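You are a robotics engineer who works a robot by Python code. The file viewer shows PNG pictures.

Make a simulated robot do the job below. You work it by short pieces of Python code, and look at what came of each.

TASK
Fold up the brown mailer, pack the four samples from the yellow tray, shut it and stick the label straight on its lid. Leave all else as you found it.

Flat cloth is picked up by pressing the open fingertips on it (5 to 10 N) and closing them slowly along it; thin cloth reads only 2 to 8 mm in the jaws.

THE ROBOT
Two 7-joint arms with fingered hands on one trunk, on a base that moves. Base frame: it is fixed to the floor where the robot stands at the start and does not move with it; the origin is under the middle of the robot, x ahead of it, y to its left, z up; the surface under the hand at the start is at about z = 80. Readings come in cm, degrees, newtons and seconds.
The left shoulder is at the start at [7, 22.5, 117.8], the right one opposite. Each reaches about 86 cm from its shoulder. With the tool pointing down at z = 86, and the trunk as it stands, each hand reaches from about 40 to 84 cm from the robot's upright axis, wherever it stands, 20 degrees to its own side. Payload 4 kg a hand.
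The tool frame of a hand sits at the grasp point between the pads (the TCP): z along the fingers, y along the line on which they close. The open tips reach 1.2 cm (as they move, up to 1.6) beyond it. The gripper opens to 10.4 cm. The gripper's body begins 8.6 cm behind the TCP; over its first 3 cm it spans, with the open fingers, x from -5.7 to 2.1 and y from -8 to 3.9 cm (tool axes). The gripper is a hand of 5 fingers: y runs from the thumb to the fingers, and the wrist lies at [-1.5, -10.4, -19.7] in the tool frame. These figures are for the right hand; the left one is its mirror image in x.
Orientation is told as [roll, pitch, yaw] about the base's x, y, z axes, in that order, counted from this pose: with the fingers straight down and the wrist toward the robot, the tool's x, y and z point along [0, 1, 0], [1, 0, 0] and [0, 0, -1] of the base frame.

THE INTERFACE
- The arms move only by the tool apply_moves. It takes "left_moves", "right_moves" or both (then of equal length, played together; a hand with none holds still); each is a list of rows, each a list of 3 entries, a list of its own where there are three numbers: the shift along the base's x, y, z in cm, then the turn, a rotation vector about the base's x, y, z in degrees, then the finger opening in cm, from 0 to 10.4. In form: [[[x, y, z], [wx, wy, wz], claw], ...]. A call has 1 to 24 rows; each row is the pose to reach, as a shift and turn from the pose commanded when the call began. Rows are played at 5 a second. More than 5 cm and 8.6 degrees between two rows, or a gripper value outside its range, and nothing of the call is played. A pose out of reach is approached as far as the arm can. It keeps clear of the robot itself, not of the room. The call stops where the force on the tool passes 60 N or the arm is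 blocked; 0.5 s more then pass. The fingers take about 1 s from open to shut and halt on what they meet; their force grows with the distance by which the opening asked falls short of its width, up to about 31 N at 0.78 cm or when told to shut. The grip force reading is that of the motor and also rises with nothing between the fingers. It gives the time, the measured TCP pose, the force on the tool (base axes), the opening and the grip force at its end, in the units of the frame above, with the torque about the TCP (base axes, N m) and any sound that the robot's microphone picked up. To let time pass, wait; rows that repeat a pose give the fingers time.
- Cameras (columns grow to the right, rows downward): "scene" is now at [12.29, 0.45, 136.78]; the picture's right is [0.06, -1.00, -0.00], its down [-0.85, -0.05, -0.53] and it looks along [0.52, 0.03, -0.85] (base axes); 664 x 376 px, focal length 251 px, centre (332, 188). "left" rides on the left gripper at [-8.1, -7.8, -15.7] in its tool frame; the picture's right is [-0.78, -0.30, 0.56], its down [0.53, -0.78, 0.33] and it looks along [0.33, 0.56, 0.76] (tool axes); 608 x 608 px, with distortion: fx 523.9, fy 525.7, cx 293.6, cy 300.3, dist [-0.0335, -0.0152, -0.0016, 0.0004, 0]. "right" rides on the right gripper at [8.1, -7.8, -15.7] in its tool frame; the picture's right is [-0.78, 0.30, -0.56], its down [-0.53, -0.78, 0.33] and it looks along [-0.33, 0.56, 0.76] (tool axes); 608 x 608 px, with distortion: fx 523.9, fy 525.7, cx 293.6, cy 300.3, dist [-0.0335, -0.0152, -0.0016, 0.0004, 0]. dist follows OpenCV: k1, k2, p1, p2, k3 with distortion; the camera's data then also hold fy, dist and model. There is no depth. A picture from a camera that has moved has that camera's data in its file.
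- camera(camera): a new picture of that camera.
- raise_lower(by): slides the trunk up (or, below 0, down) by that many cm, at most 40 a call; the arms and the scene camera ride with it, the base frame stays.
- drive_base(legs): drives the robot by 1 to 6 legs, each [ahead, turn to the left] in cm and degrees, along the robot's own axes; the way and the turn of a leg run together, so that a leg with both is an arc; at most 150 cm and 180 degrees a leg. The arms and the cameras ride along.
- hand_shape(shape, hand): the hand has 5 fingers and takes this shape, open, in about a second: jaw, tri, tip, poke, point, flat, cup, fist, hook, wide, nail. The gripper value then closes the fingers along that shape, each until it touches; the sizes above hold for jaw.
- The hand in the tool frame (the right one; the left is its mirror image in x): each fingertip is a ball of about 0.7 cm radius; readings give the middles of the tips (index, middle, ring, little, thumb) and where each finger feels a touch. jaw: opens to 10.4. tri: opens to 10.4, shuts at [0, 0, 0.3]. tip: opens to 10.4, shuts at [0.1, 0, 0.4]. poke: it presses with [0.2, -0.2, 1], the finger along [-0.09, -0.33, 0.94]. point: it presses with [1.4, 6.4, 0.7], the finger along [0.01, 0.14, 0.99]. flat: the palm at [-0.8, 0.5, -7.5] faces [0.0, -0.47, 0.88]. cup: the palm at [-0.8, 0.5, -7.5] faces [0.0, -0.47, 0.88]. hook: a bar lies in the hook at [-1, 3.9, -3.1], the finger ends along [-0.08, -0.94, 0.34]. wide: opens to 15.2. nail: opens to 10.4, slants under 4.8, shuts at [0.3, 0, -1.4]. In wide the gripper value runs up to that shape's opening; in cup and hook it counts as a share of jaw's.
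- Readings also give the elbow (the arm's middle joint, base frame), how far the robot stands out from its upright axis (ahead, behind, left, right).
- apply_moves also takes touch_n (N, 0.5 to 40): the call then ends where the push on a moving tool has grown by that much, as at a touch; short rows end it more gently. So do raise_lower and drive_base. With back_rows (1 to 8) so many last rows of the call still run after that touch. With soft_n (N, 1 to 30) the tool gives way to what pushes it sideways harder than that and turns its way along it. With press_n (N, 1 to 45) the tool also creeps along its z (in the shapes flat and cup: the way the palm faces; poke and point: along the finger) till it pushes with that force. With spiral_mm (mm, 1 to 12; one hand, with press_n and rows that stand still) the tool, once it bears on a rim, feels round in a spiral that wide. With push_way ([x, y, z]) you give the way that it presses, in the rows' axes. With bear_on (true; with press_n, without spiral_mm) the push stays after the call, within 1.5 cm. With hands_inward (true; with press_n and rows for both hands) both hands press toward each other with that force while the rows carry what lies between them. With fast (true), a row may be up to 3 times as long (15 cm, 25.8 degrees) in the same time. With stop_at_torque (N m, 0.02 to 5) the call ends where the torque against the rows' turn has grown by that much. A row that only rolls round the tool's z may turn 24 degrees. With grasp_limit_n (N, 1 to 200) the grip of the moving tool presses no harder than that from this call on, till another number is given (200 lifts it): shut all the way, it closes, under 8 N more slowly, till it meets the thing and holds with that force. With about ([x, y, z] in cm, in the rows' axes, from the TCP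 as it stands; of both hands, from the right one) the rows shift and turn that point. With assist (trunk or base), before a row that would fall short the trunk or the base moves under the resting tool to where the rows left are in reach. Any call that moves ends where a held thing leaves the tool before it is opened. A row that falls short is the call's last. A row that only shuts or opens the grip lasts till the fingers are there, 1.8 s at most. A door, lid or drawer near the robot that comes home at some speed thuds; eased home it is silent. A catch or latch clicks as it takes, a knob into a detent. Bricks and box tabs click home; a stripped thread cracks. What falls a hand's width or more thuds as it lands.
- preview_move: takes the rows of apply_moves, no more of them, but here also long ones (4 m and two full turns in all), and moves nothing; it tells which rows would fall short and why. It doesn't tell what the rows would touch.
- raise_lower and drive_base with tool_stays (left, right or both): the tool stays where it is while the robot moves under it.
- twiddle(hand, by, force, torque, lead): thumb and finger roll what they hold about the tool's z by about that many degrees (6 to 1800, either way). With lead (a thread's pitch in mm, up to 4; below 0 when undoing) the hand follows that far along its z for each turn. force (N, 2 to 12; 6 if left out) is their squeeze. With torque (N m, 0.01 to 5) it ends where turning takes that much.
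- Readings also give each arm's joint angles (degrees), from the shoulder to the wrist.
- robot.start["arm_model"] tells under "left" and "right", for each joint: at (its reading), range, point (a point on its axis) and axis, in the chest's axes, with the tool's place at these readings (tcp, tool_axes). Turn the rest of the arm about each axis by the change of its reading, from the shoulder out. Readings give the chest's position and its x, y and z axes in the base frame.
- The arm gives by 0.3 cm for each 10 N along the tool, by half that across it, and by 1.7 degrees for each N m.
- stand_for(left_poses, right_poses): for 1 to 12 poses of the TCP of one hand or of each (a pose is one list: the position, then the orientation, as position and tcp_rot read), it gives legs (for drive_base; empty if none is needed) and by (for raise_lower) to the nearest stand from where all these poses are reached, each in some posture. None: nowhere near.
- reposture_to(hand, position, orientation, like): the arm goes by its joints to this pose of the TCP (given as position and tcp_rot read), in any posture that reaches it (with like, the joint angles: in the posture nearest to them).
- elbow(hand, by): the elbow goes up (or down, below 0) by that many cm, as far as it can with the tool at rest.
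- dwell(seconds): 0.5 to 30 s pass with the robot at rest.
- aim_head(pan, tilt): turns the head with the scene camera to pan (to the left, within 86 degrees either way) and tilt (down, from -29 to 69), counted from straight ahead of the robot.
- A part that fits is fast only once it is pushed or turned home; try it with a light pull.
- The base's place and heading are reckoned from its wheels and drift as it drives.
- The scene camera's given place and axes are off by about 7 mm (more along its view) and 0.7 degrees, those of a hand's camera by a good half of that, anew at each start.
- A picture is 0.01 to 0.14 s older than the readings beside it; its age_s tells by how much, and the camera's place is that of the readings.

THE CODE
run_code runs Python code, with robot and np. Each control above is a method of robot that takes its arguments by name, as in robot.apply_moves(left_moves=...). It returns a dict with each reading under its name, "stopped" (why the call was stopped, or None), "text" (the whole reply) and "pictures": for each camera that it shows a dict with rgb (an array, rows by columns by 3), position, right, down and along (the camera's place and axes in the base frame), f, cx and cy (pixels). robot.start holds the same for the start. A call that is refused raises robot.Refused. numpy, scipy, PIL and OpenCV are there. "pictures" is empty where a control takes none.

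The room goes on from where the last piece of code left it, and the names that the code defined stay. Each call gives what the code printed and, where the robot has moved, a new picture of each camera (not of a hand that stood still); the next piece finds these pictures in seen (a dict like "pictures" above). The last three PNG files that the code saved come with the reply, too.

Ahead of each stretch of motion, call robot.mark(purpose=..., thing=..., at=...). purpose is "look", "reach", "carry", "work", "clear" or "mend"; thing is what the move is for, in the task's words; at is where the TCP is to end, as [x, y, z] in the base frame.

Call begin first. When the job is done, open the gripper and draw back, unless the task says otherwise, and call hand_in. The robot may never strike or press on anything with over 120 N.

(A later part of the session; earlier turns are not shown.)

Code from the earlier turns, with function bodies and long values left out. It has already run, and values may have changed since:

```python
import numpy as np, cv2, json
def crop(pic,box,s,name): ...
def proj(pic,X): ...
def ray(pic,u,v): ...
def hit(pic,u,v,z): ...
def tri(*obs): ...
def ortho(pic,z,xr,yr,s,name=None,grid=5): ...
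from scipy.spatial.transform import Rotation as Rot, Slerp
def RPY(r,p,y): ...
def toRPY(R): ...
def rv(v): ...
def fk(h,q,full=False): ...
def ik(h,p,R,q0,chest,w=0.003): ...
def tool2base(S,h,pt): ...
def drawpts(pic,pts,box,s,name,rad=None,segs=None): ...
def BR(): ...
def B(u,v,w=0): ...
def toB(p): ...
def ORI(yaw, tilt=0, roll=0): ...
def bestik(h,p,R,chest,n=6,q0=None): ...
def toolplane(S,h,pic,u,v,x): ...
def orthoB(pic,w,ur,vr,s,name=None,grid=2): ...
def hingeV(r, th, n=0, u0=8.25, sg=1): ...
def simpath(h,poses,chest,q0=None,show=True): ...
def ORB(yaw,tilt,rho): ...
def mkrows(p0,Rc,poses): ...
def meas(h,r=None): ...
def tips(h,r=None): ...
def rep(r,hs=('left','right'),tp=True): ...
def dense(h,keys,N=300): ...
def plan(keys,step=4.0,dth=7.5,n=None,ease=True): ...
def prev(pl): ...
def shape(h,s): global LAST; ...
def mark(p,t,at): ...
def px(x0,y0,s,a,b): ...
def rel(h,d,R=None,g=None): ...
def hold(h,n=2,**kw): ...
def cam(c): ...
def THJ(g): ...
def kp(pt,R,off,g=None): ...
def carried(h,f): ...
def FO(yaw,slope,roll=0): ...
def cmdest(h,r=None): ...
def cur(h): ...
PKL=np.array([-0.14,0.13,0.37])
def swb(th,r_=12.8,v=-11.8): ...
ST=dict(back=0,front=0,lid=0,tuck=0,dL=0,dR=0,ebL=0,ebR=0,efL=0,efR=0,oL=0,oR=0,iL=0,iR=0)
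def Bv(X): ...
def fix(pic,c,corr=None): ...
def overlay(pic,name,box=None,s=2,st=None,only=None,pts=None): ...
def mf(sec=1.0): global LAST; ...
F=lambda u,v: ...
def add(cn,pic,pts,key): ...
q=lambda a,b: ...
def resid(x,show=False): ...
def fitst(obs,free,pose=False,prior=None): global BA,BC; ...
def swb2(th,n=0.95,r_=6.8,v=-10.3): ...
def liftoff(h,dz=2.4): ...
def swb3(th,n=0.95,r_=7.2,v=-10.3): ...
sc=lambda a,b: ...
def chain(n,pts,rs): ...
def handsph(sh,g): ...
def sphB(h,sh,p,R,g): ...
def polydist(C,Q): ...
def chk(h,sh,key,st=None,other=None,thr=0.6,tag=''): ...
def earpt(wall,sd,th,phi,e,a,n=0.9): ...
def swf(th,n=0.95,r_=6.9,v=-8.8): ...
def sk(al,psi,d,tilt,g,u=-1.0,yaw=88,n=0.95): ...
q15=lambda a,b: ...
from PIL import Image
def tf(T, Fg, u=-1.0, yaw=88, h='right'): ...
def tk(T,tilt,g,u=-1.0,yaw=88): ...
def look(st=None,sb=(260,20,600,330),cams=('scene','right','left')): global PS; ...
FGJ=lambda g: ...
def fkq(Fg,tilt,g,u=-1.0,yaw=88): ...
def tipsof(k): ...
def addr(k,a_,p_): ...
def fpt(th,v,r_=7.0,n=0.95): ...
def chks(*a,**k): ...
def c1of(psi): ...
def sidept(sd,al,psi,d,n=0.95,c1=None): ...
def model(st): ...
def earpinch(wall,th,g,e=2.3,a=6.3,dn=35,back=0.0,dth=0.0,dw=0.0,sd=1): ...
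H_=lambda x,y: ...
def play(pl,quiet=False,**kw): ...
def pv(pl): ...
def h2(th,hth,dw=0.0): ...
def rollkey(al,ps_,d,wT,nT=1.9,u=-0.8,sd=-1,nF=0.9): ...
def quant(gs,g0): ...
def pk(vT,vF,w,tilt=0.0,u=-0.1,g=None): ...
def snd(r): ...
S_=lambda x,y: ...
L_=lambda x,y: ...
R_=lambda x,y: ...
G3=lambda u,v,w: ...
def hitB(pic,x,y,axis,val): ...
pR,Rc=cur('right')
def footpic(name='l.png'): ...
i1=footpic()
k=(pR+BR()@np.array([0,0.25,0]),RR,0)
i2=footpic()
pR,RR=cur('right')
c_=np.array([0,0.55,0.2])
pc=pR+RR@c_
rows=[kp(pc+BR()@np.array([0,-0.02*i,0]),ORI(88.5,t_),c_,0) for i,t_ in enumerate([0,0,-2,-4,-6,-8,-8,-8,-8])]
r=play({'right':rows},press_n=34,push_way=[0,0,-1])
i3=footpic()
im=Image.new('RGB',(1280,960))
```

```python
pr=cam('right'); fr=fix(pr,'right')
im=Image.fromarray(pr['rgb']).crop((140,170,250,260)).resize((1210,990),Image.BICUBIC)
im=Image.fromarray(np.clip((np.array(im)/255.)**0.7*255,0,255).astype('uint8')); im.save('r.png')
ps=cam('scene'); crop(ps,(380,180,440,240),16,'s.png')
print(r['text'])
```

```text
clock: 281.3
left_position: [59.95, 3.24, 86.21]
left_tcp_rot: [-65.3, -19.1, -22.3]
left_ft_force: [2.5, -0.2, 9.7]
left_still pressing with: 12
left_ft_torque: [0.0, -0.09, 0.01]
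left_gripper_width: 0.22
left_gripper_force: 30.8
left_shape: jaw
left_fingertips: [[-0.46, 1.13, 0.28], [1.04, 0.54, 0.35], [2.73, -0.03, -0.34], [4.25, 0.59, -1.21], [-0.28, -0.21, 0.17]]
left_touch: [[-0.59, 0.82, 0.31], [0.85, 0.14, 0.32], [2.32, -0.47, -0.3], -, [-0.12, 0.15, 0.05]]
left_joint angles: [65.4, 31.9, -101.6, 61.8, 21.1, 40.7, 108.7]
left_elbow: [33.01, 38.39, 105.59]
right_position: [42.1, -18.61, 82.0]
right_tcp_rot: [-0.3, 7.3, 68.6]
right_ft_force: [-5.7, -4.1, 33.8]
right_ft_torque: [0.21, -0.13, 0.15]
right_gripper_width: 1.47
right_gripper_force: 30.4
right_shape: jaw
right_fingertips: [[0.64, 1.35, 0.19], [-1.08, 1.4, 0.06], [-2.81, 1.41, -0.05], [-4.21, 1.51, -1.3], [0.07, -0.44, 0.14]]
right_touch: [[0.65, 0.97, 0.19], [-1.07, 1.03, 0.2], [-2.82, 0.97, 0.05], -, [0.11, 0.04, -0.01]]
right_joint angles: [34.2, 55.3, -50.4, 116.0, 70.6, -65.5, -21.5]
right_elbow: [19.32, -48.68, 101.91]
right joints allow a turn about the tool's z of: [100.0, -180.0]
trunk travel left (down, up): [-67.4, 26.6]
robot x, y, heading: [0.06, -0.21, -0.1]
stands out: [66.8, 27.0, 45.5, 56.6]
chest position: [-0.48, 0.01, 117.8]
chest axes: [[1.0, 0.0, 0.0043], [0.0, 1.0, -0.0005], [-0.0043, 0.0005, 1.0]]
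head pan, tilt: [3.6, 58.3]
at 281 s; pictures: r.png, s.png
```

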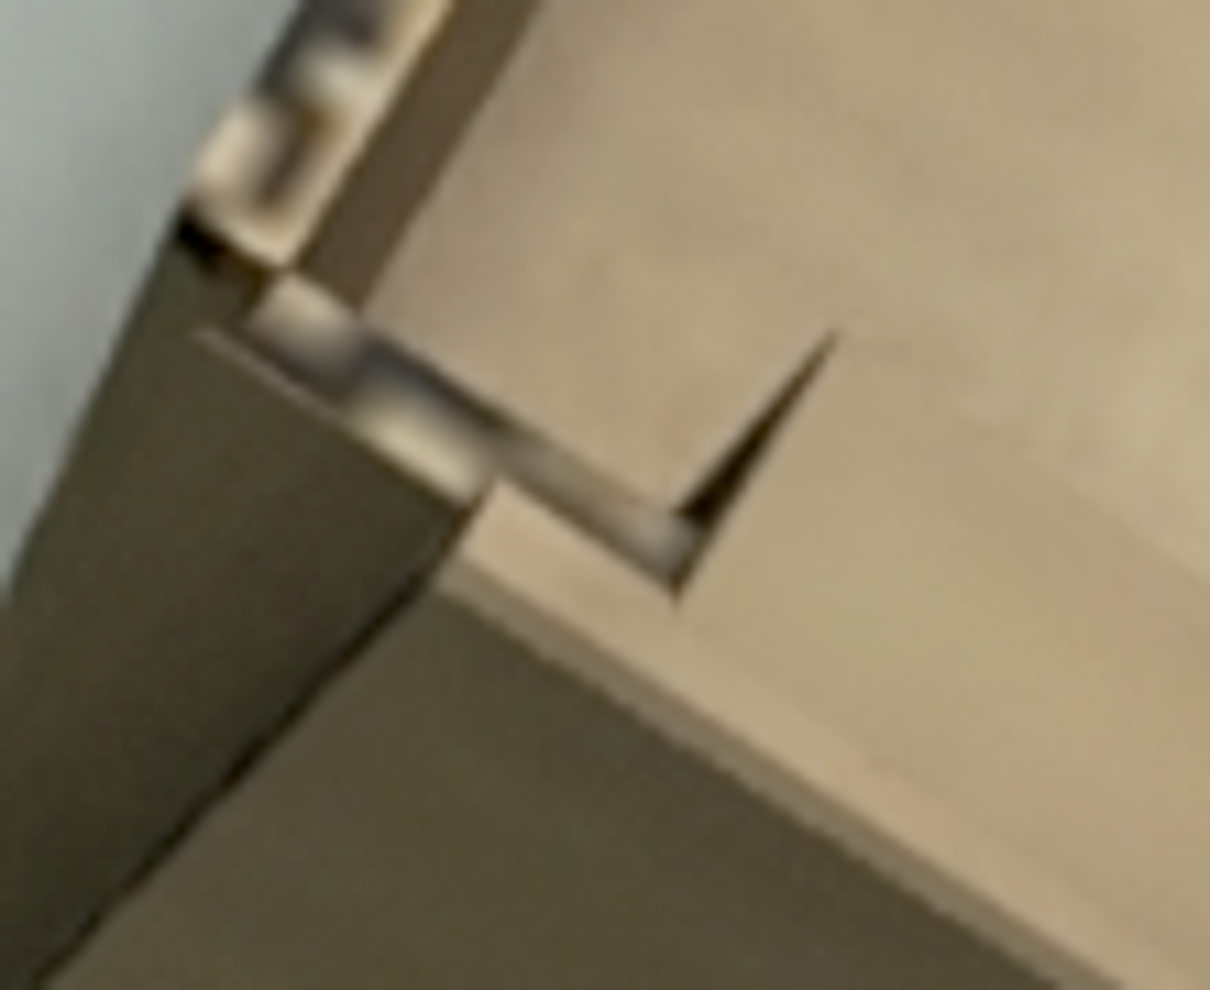

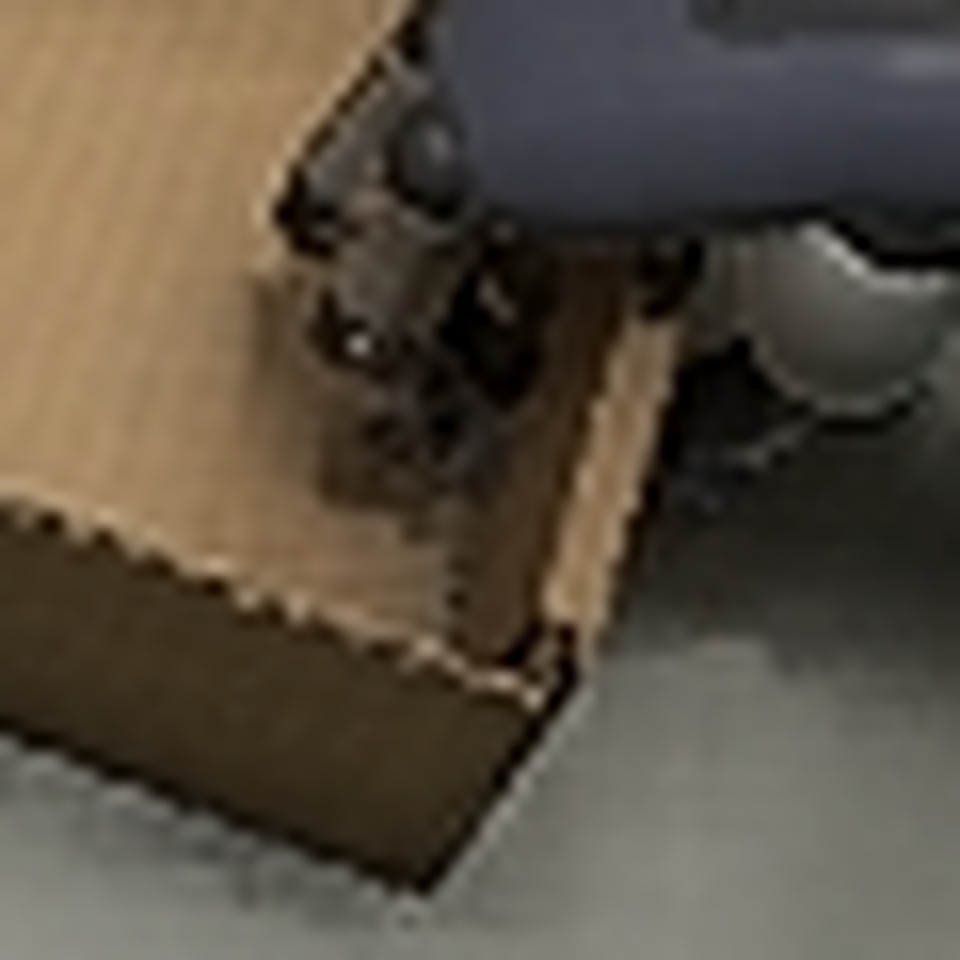

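```python
pR,RR=cur('right'); print(toB(pR))
k=(pR,RR,0)
r=play({'right':[k]*10},press_n=26,push_way=[0,0,-1],grasp_limit_n=10)
print(snd(r))
i4=footpic(); im=Image.new('RGB',(1280,960)); im.paste(i3,(0,0)); im.paste(i4,(640,0)); im.save('l.png')
```

```text
[ -1.02392955 -13.2036416    1.00505085]
t 283.5 stopped: None | chest [-0.4, 0.17, 117.96]
  right tcpB [ -1.07 -13.01   1.39] rot [-0.1, 7.1, 68.1] F [-1.4, 0.9, 26.2] T [0.24, -0.01, 0.03] w 1.56 10.0 q [33.5, 55.0, -50.6, 115.5, 70.1, -64.6, -21.3] elb [19.24, -48.84, 101.89]
     tipsB [[-1.67, -11.68, 1.03], [0.03, -11.77, 1.01], [1.69, -11.64, 1.16], [3.25, -11.43, 2.38], [-1.12, -13.63, 1.28]]
  > left_mean force: [2.27, -0.51, 11.29]
  > left_still pressing with: 12
  > left_touch: [[-0.65, 0.8, 0.27], [0.97, 0.15, 0.37], [2.47, -0.58, -0.27], -, [-0.22, 0.19, 0.09]]
  > right_mean force: [-1.92, 0.04, 23.36]
  > right_touch: [[0.91, 1.12, 0.85], [-0.94, 0.97, 0.55], [-2.9, 0.84, -0.01], -, [0.09, -0.16, 0.1]]
  > right joints allow a turn about the tool's z of: [100.0, -180.0]
[]
at 284 s; pictures: scene, right, l.png
```

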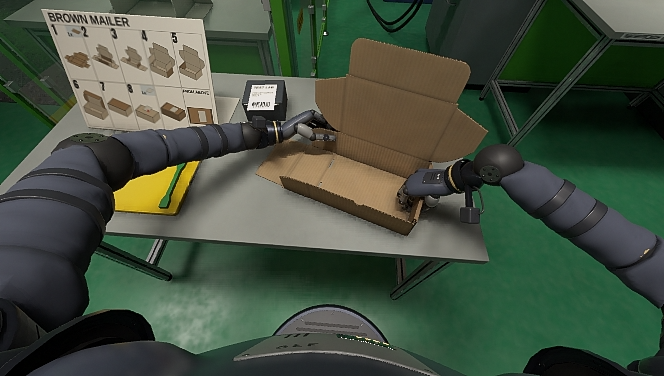

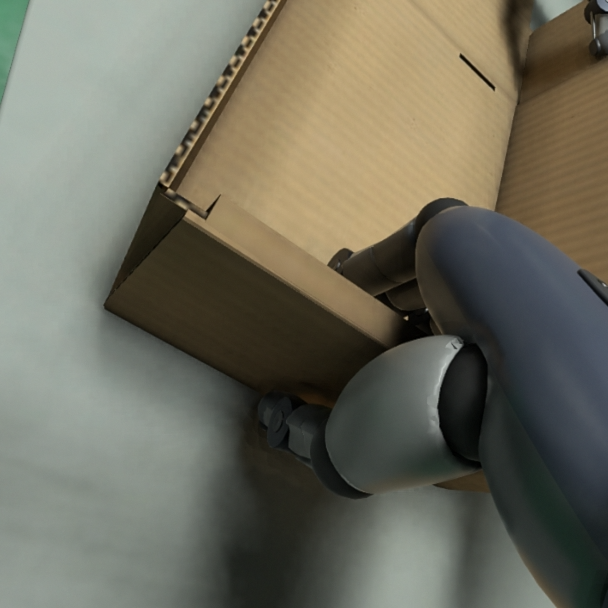

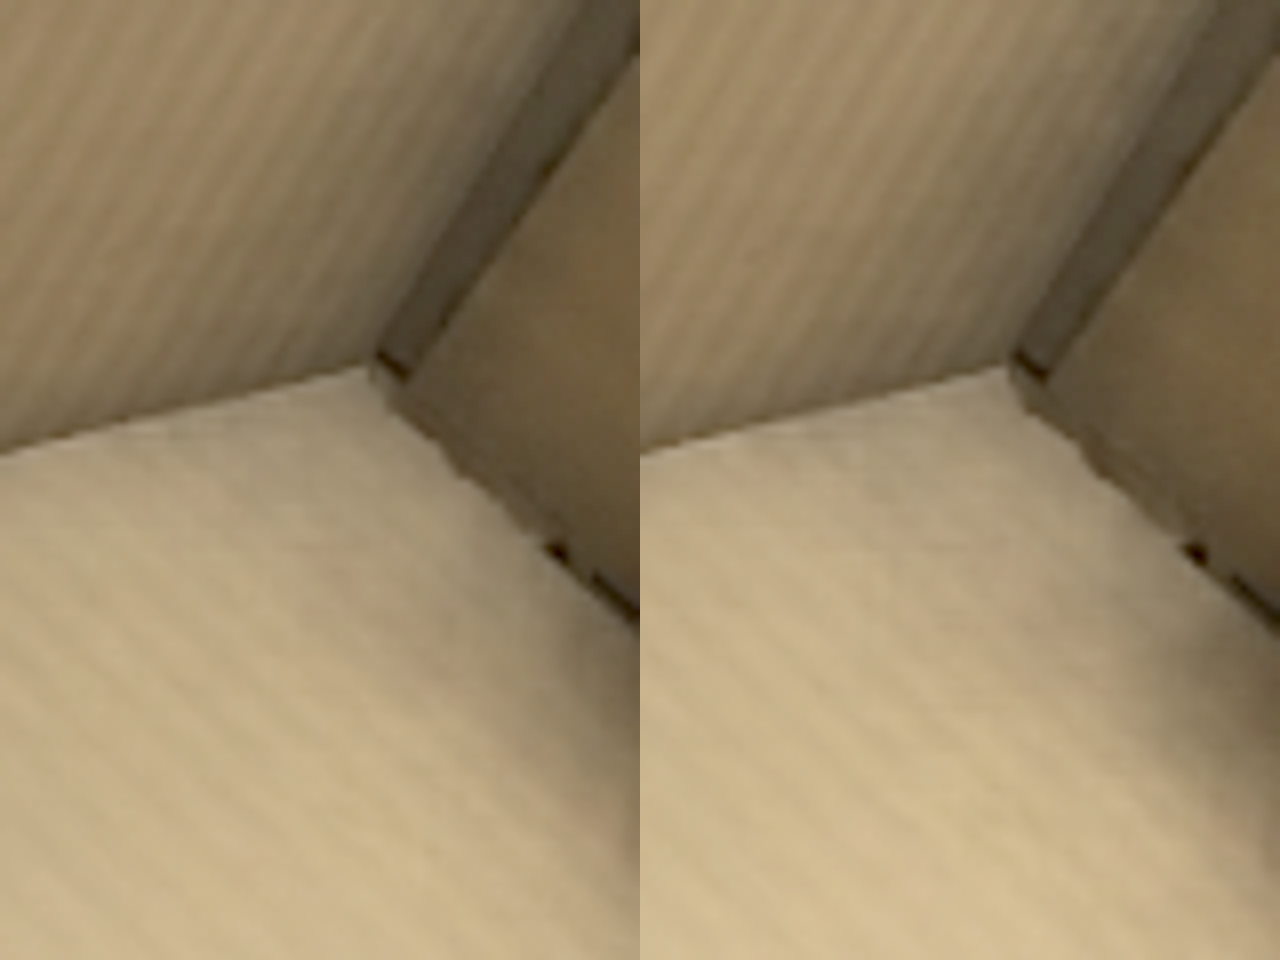

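```python
pr=cam('right'); fr=fix(pr,'right')
im=Image.fromarray(pr['rgb']).crop((140,170,250,260)).resize((1210,990),Image.BICUBIC)
im=Image.fromarray(np.clip((np.array(im)/255.)**0.7*255,0,255).astype('uint8')); im.save('r.png')
look(dict(oR=90,iR=180),sb=(220,20,560,330),cams=('scene','left'))
```

```text
at 284 s; pictures: r.png, s.png, l.png
```

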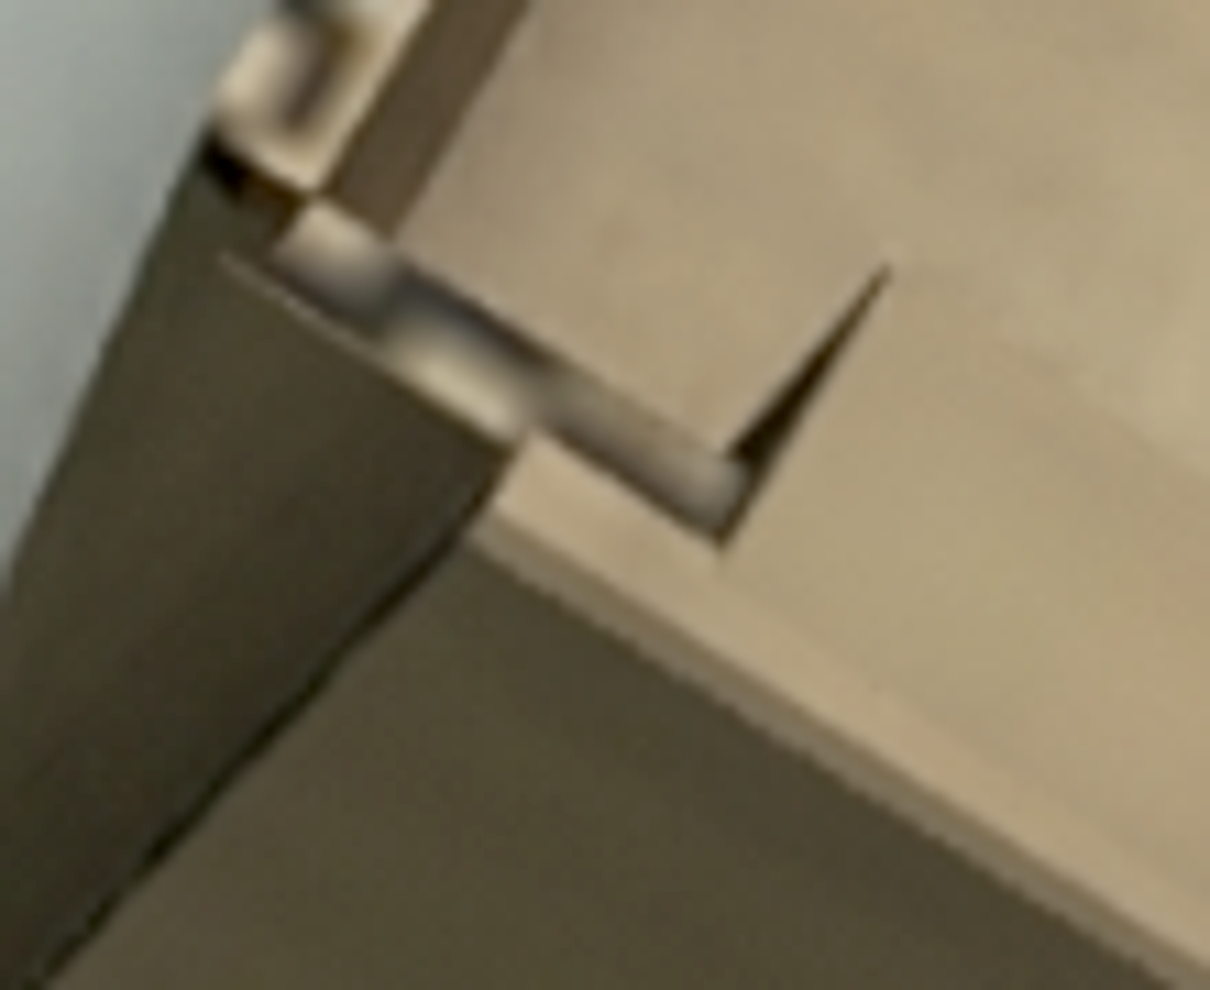

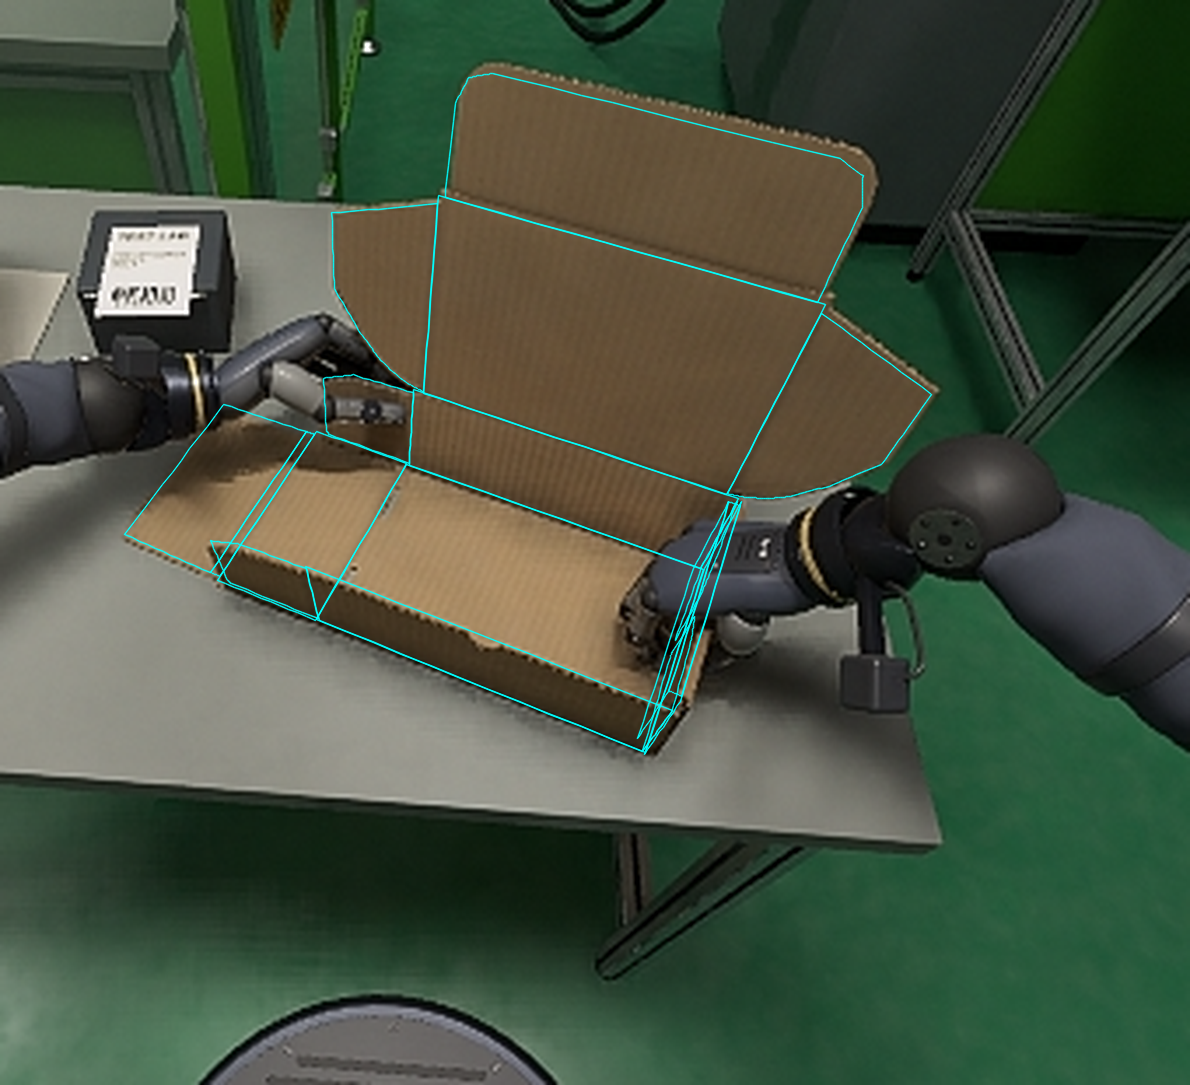

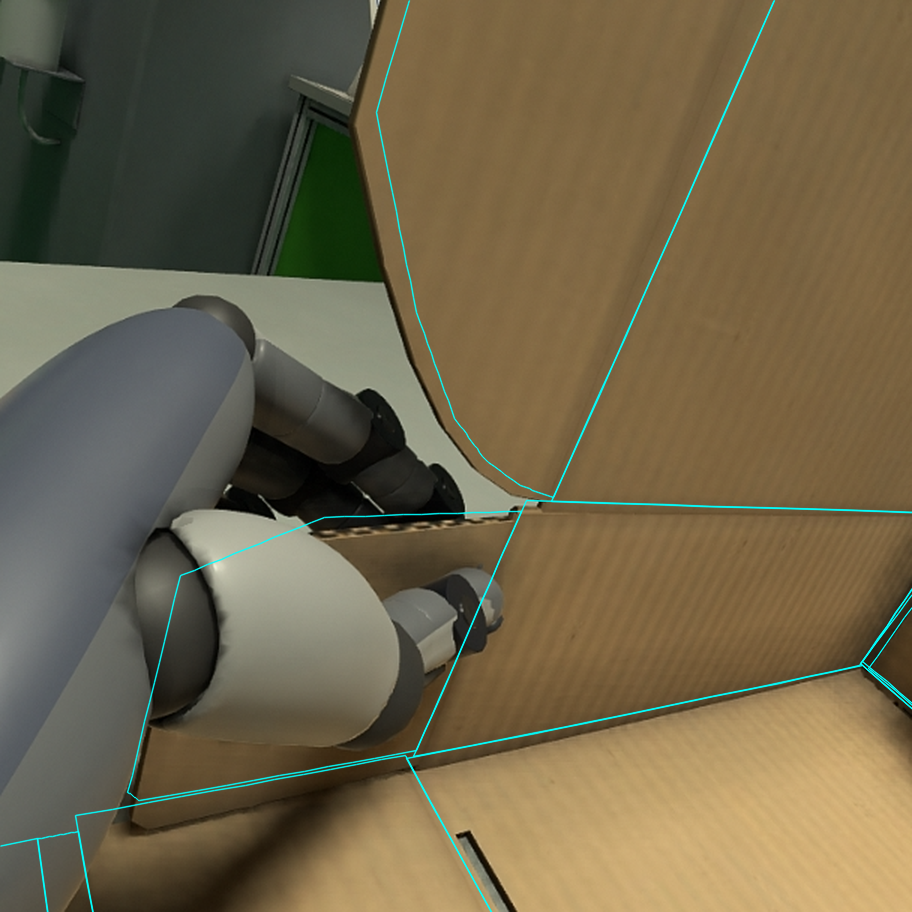

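```python
BC=B(-0.1,-0.25,0)
pL,RL=cur('left'); print(toB(pL),toB(meas('left')[0]))
rows=[(pL+BR()@np.array([-d_,0,0]),RL,0) for d_ in (0.2,0.45,0.7,0.7,0.7,0.7)]
mark('work','brown mailer: push back wall fully upright',rows[-1][0])
r=play({'left':rows},press_n=14,push_way=[0,0,-1],bear_on=True)
print(snd(r))
i5=footpic(); im=Image.new('RGB',(1280,960)); im.paste(i4,(0,0)); im.paste(i5,(640,0)); im.save('f.png')
look(dict(oR=90,iR=180,back=89),sb=(220,20,560,330),cams=('scene','left'))
```

```text
[ 8.19308298 13.62933311  5.9883666 ] [ 8.23053829 13.70880396  6.19      ]
t 284.9 stopped: None | chest [-0.41, 0.15, 117.96]
  left tcpB [ 7.59 13.82  6.24] rot [-65.2, -19.1, -22.2] F [4.0, -2.4, 13.2] T [-0.08, -0.13, 0.05] w 0.23 31.2 q [65.1, 33.2, -101.3, 63.9, 21.1, 39.8, 108.0] elb [32.93, 39.1, 105.41]
     tipsB [[8.55, 13.34, 6.89], [8.47, 13.87, 5.31], [8.38, 14.97, 3.97], [9.35, 16.64, 3.27], [7.33, 13.55, 6.34]]
  > left_mean force: [3.7, -1.19, 13.43]
  > left_still pressing with: 14
  > left_touch: [[-0.68, 0.69, 0.32], [0.89, 0.1, 0.25], [2.54, -0.55, -0.04], -, [-0.17, 0.17, 0.09]]
  > right_mean force: [-0.71, 0.4, 26.02]
  > right_touch: [[0.86, 1.1, 0.81], [-0.9, 0.97, 0.62], [-2.83, 0.83, -0.04], -, [0.13, -0.06, 0.13]]
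  > left joints allow a turn about the tool's z of: [40.0, -60.0]
[]
at 285 s; pictures: scene, left, f.png, s.png, l.png
```

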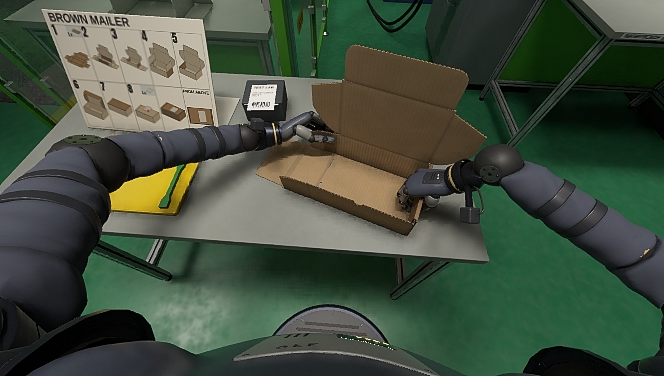

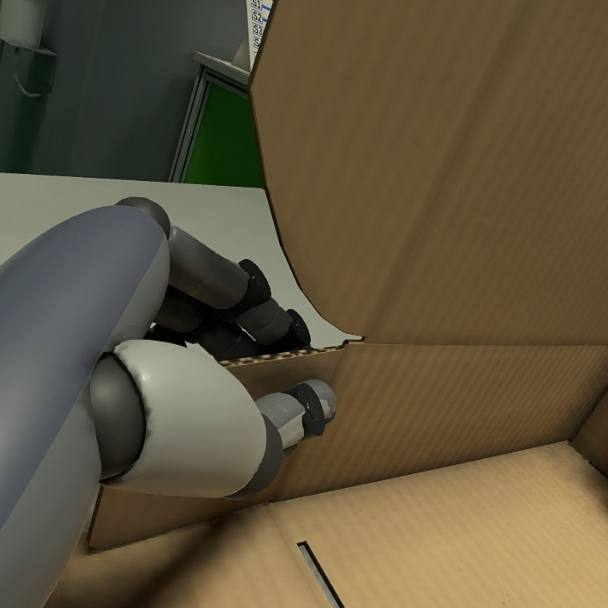

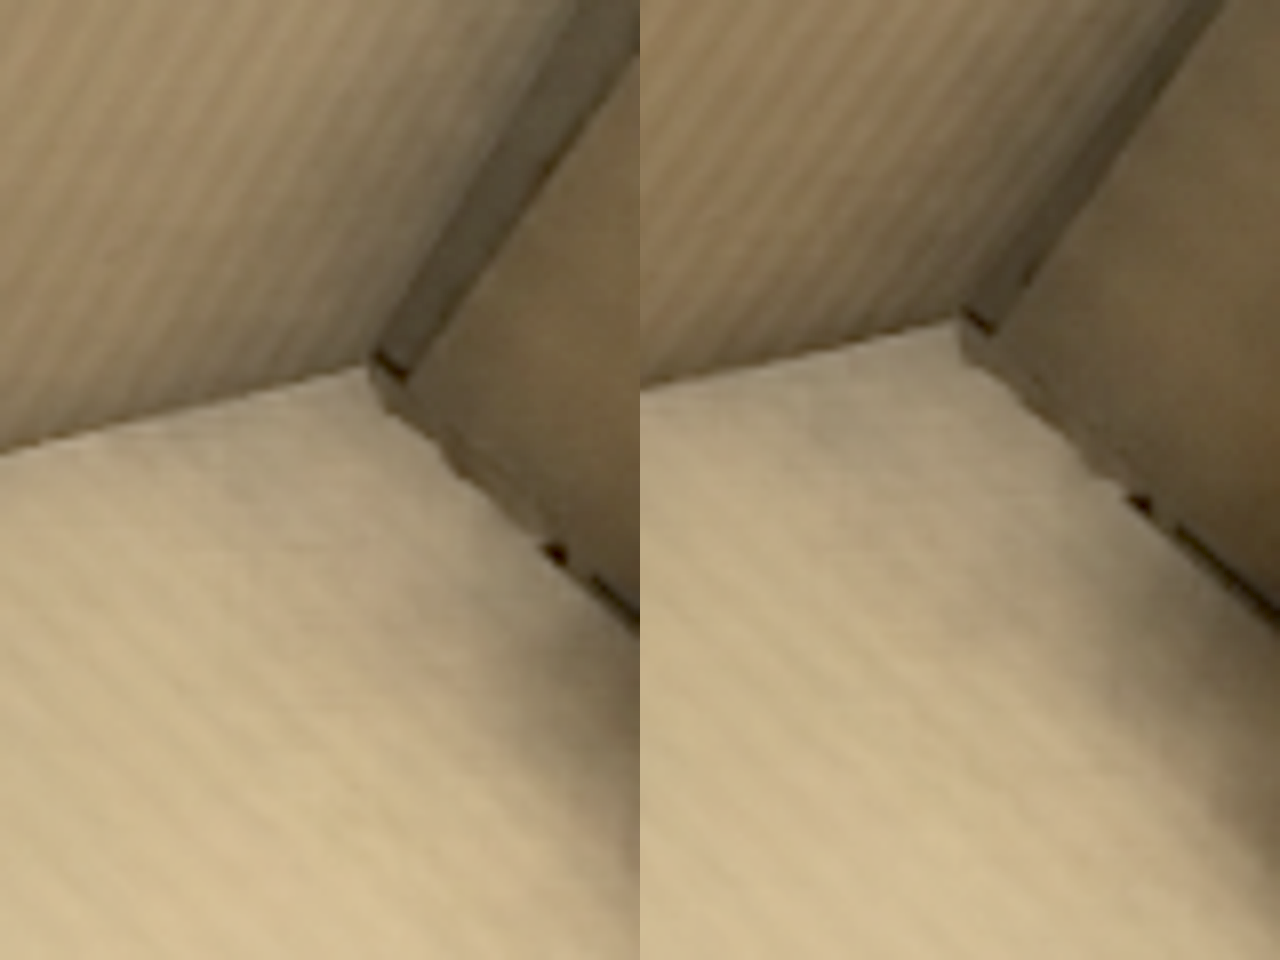

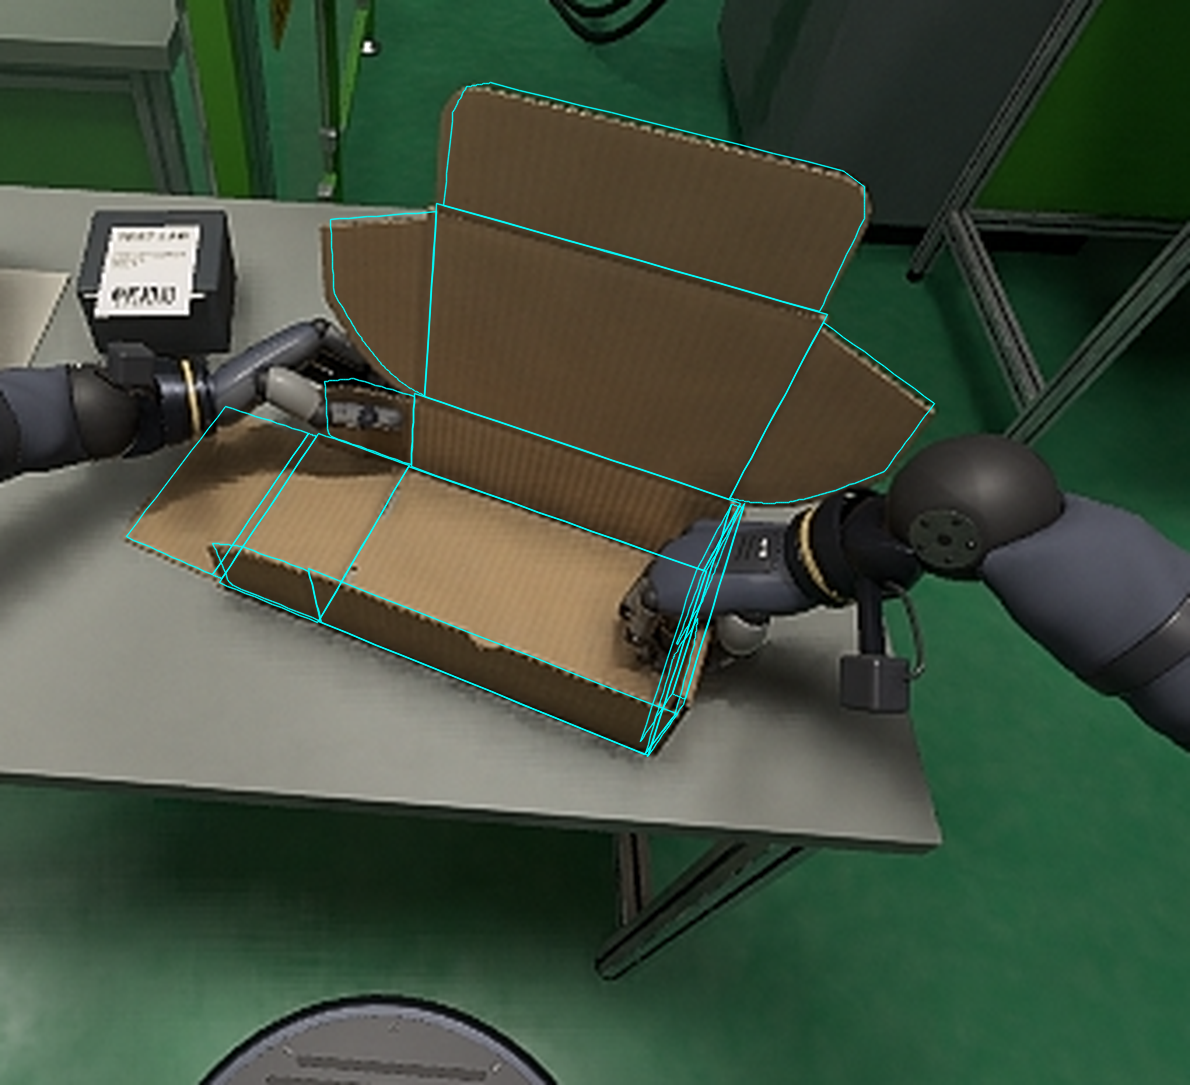

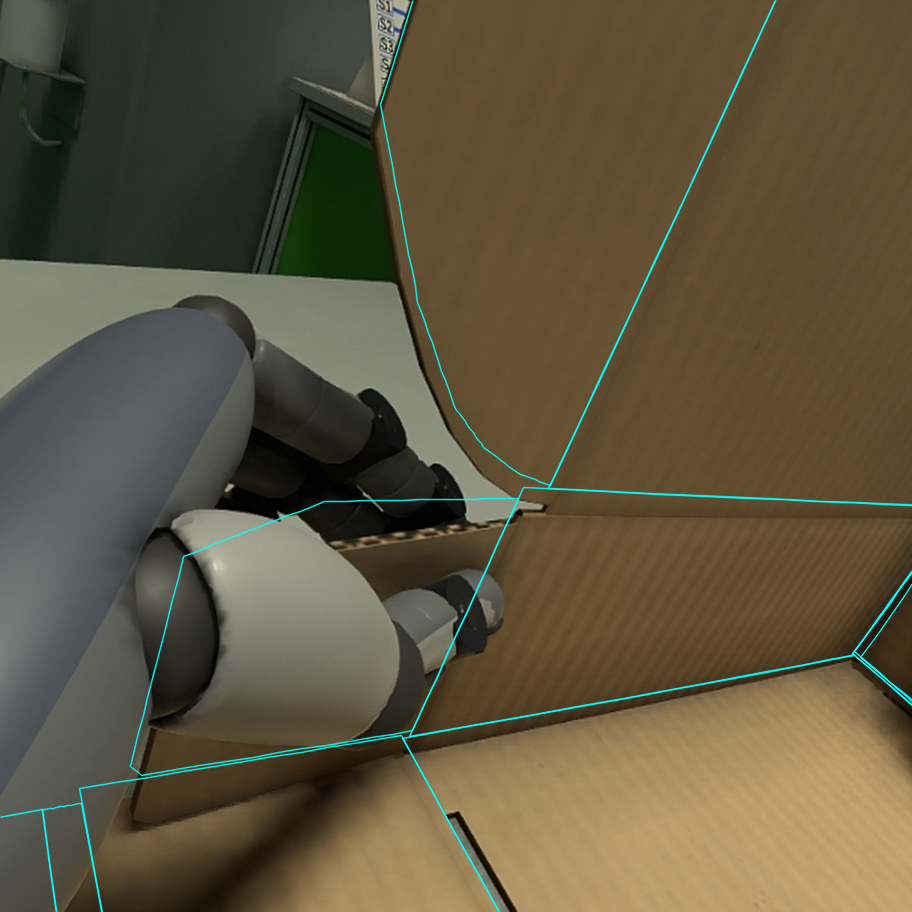

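```python
ST.update(oR=90,iR=180,back=90,front=84,ebR=90,efR=90,lid=0)
pR,RR=cur('right'); k=(pR,RR,0)
r=play({'right':[k]*4},press_n=12,push_way=[0,0,-1],bear_on=True,grasp_limit_n=28); print(snd(r))
pR,RR=meas('right')[:2]; othR=('jaw',pR,RR,1.0)
pL,RL=meas('left')[:2]
R_a=ORI(-60,48,25)
kA=[(pL+[0,0,0.1],RL,2.5),(pL+[0,0,0.15],RL,4.5)]
kB_=[(pL+[0,0,0.3]-RL[:,2]*5,RL,4.5),(B(3,22,14),ORI(-50,50,45),4.5),(B(-8,12,16),ORI(-58,45,28),4.5)]
for k in plan({'left':kB_},step=3)['left']:
    s_=chks('left','jaw',(k[0],k[1],4.5),None,other=othR,thr=0.8)
    if s_: print(np.round(toB(k[0]),1),s_)
kC=[kp(B(-12,0,11),R_a,PKL,0),kp(fpt(84,-7,7.0,1.8),R_a,PKL,0),kp(fpt(91,-7,7.0),R_a,PKL,0)]
for k in kC: print(chks('left','poke',k,dict(front=84 if k is not kC[-1] else 91),other=othR,thr=1.2))
for yw,tl,ro in [(-60,30,25),(-45,25,10),(-35,28,0),(-45,28,0),(-25,28,0),(-60,25,0)]:
    k=kp(B(-5.8,-12.3,9.55),ORI(yw,tl,ro),PKL,0); print((yw,tl,ro),np.round(k[1][:,2]@BR(),2),chks('left','poke',k,dict(front=90),other=othR,thr=2.0))
pv(plan({'left':kB_+kC+[kp(B(-9,-10,11),ORI(-50,35,10),PKL,0),kp(B(-5.8,-12.3,9.55),ORI(-45,28,0),PKL,0)]},step=6,dth=12))
```

```text
t 285.9 stopped: None | chest [-0.18, 0.19, 117.88]
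  right tcpB [ -0.94 -12.93   1.62] rot [0.2, 7.5, 68.4] F [-0.2, 1.4, 12.0] T [0.18, 0.0, 0.12] w 1.33 28.2 q [33.8, 55.1, -50.6, 115.6, 70.3, -65.2, -21.3] elb [19.23, -48.71, 101.83]
     tipsB [[-1.55, -11.6, 1.26], [0.12, -11.49, 1.24], [1.82, -11.54, 1.37], [3.38, -11.32, 2.58], [-1.05, -13.39, 1.59]]
  > left_mean force: [2.67, -1.59, 14.61]
  > left_still pressing with: 14
  > left_touch: [[-0.7, 0.69, 0.29], [0.83, 0.03, 0.31], [2.53, -0.46, -0.16], -, [-0.21, 0.24, 0.15]]
  > right_mean force: [0.12, 1.43, 15.4]
  > right_still pressing with: 12
  > right_touch: [[0.67, 1.1, 0.54], [-1.1, 0.93, 0.32], [-2.65, 0.97, -0.02], [-4.32, 0.85, -1.12], [0.1, -0.01, 0.06]]
  > right joints allow a turn about the tool's z of: [100.0, -180.0]
[]

front/idxtip 1.2
front/idx 0.7; front/idxtip 0.3
(-60, 30, 25) [ 0.57 -0.25 -0.78] front/idx 1.9; front/th 1.6; efR/idx 1.2; efR/idxtip 0.8; oR/idx 0.7; oR/idxtip 0.3; iR/idx 0.8; iR/idxtip 0.4; sR/idx 0.7; sR/idxtip 0.2; HANDS ring-palm 1.7
(-45, 25, 10) [ 0.41 -0.19 -0.89] efR/idx 1.3; efR/idxtip 0.8; oR/idx 0.8; oR/idxtip 0.3; iR/idx 0.9; iR/idxtip 0.4; sR/idx 0.8; sR/idxtip 0.2; HANDS mid-palm 1.0
(-35, 28, 0) [ 0.38 -0.27 -0.88] efR/idx 1.3; efR/idxtip 0.8; oR/idx 0.8; oR/idxtip 0.3; iR/idx 0.9; iR/idxtip 0.4; sR/idx 0.8; sR/idxtip 0.2; HANDS mid-palm 1.0
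(-45, 28, 0) [ 0.33 -0.33 -0.88] front/th 2.0; efR/idx 1.3; efR/idxtip 0.8; oR/idx 0.8; oR/idxtip 0.3; iR/idx 0.9; iR/idxtip 0.4; sR/idx 0.8; sR/idxtip 0.2; HANDS mid-palm 0.8
(-25, 28, 0) [ 0.43 -0.2  -0.88] efR/idx 1.3; efR/idxtip 0.8; oR/idx 0.8; oR/idxtip 0.3; iR/idx 0.9; iR/idxtip 0.4; sR/idx 0.8; sR/idxtip 0.2; HANDS mid-palm 1.2
(-60, 25, 0) [ 0.21 -0.37 -0.91] efR/idx 1.3; efR/idxtip 0.8; oR/idx 0.8; oR/idxtip 0.3; iR/idx 0.9; iR/idxtip 0.4; sR/idx 0.8; sR/idxtip 0.2; HANDS ring-palm 0.2
21 rows; every row is in reach
at 286 s; pictures: scene
```

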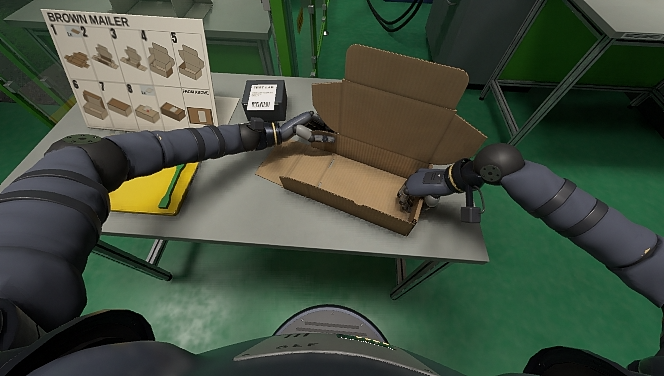

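```python
mark('reach','brown mailer: front wall',kC[1][0])
r=play({'left':kA},quiet=True)
r=play(plan({'left':kB_},step=4.2),quiet=True)
shape('left','poke')
r=play(plan({'left':kC[:2]},step=4)); print(snd(r))
look(sb=(220,20,560,330))
```

```text
left poke [[-0.17, 0.35, 0.42], [0.91, -0.3, -4.48], [2.51, -0.62, -5.13], [3.89, -0.81, -5.42], [-1.07, 0.08, -3.95]] 0.0
t 296.9 stopped: None | chest [-0.04, 0.08, 117.86]
  left tcpB [-11.23  -6.71   7.35] rot [34.9, -42.6, -105.4] F [-0.6, -0.2, 0.2] T [-0.01, 0.02, -0.01] w 0.0 0.0 q [35.9, 39.4, -82.2, 119.4, -9.4, -0.8, 25.1] elb [22.96, 42.04, 96.26]
     tipsB [[-11.2, -6.94, 7.03], [-13.45, -3.71, 10.21], [-12.67, -2.3, 11.2], [-12.29, -1.27, 12.01], [-14.27, -4.67, 9.32]]
  > right_still pressing with: 12
  > right_touch: [[0.71, 1.01, 0.46], [-1.08, 1.02, 0.3], [-2.75, 0.93, 0.07], -, [0.05, 0.03, 0.13]]
  > left joints allow a turn about the tool's z of: [120.0, -80.0]
[]
at 297 s; pictures: scene, left, s.png, r.png, l.png
```

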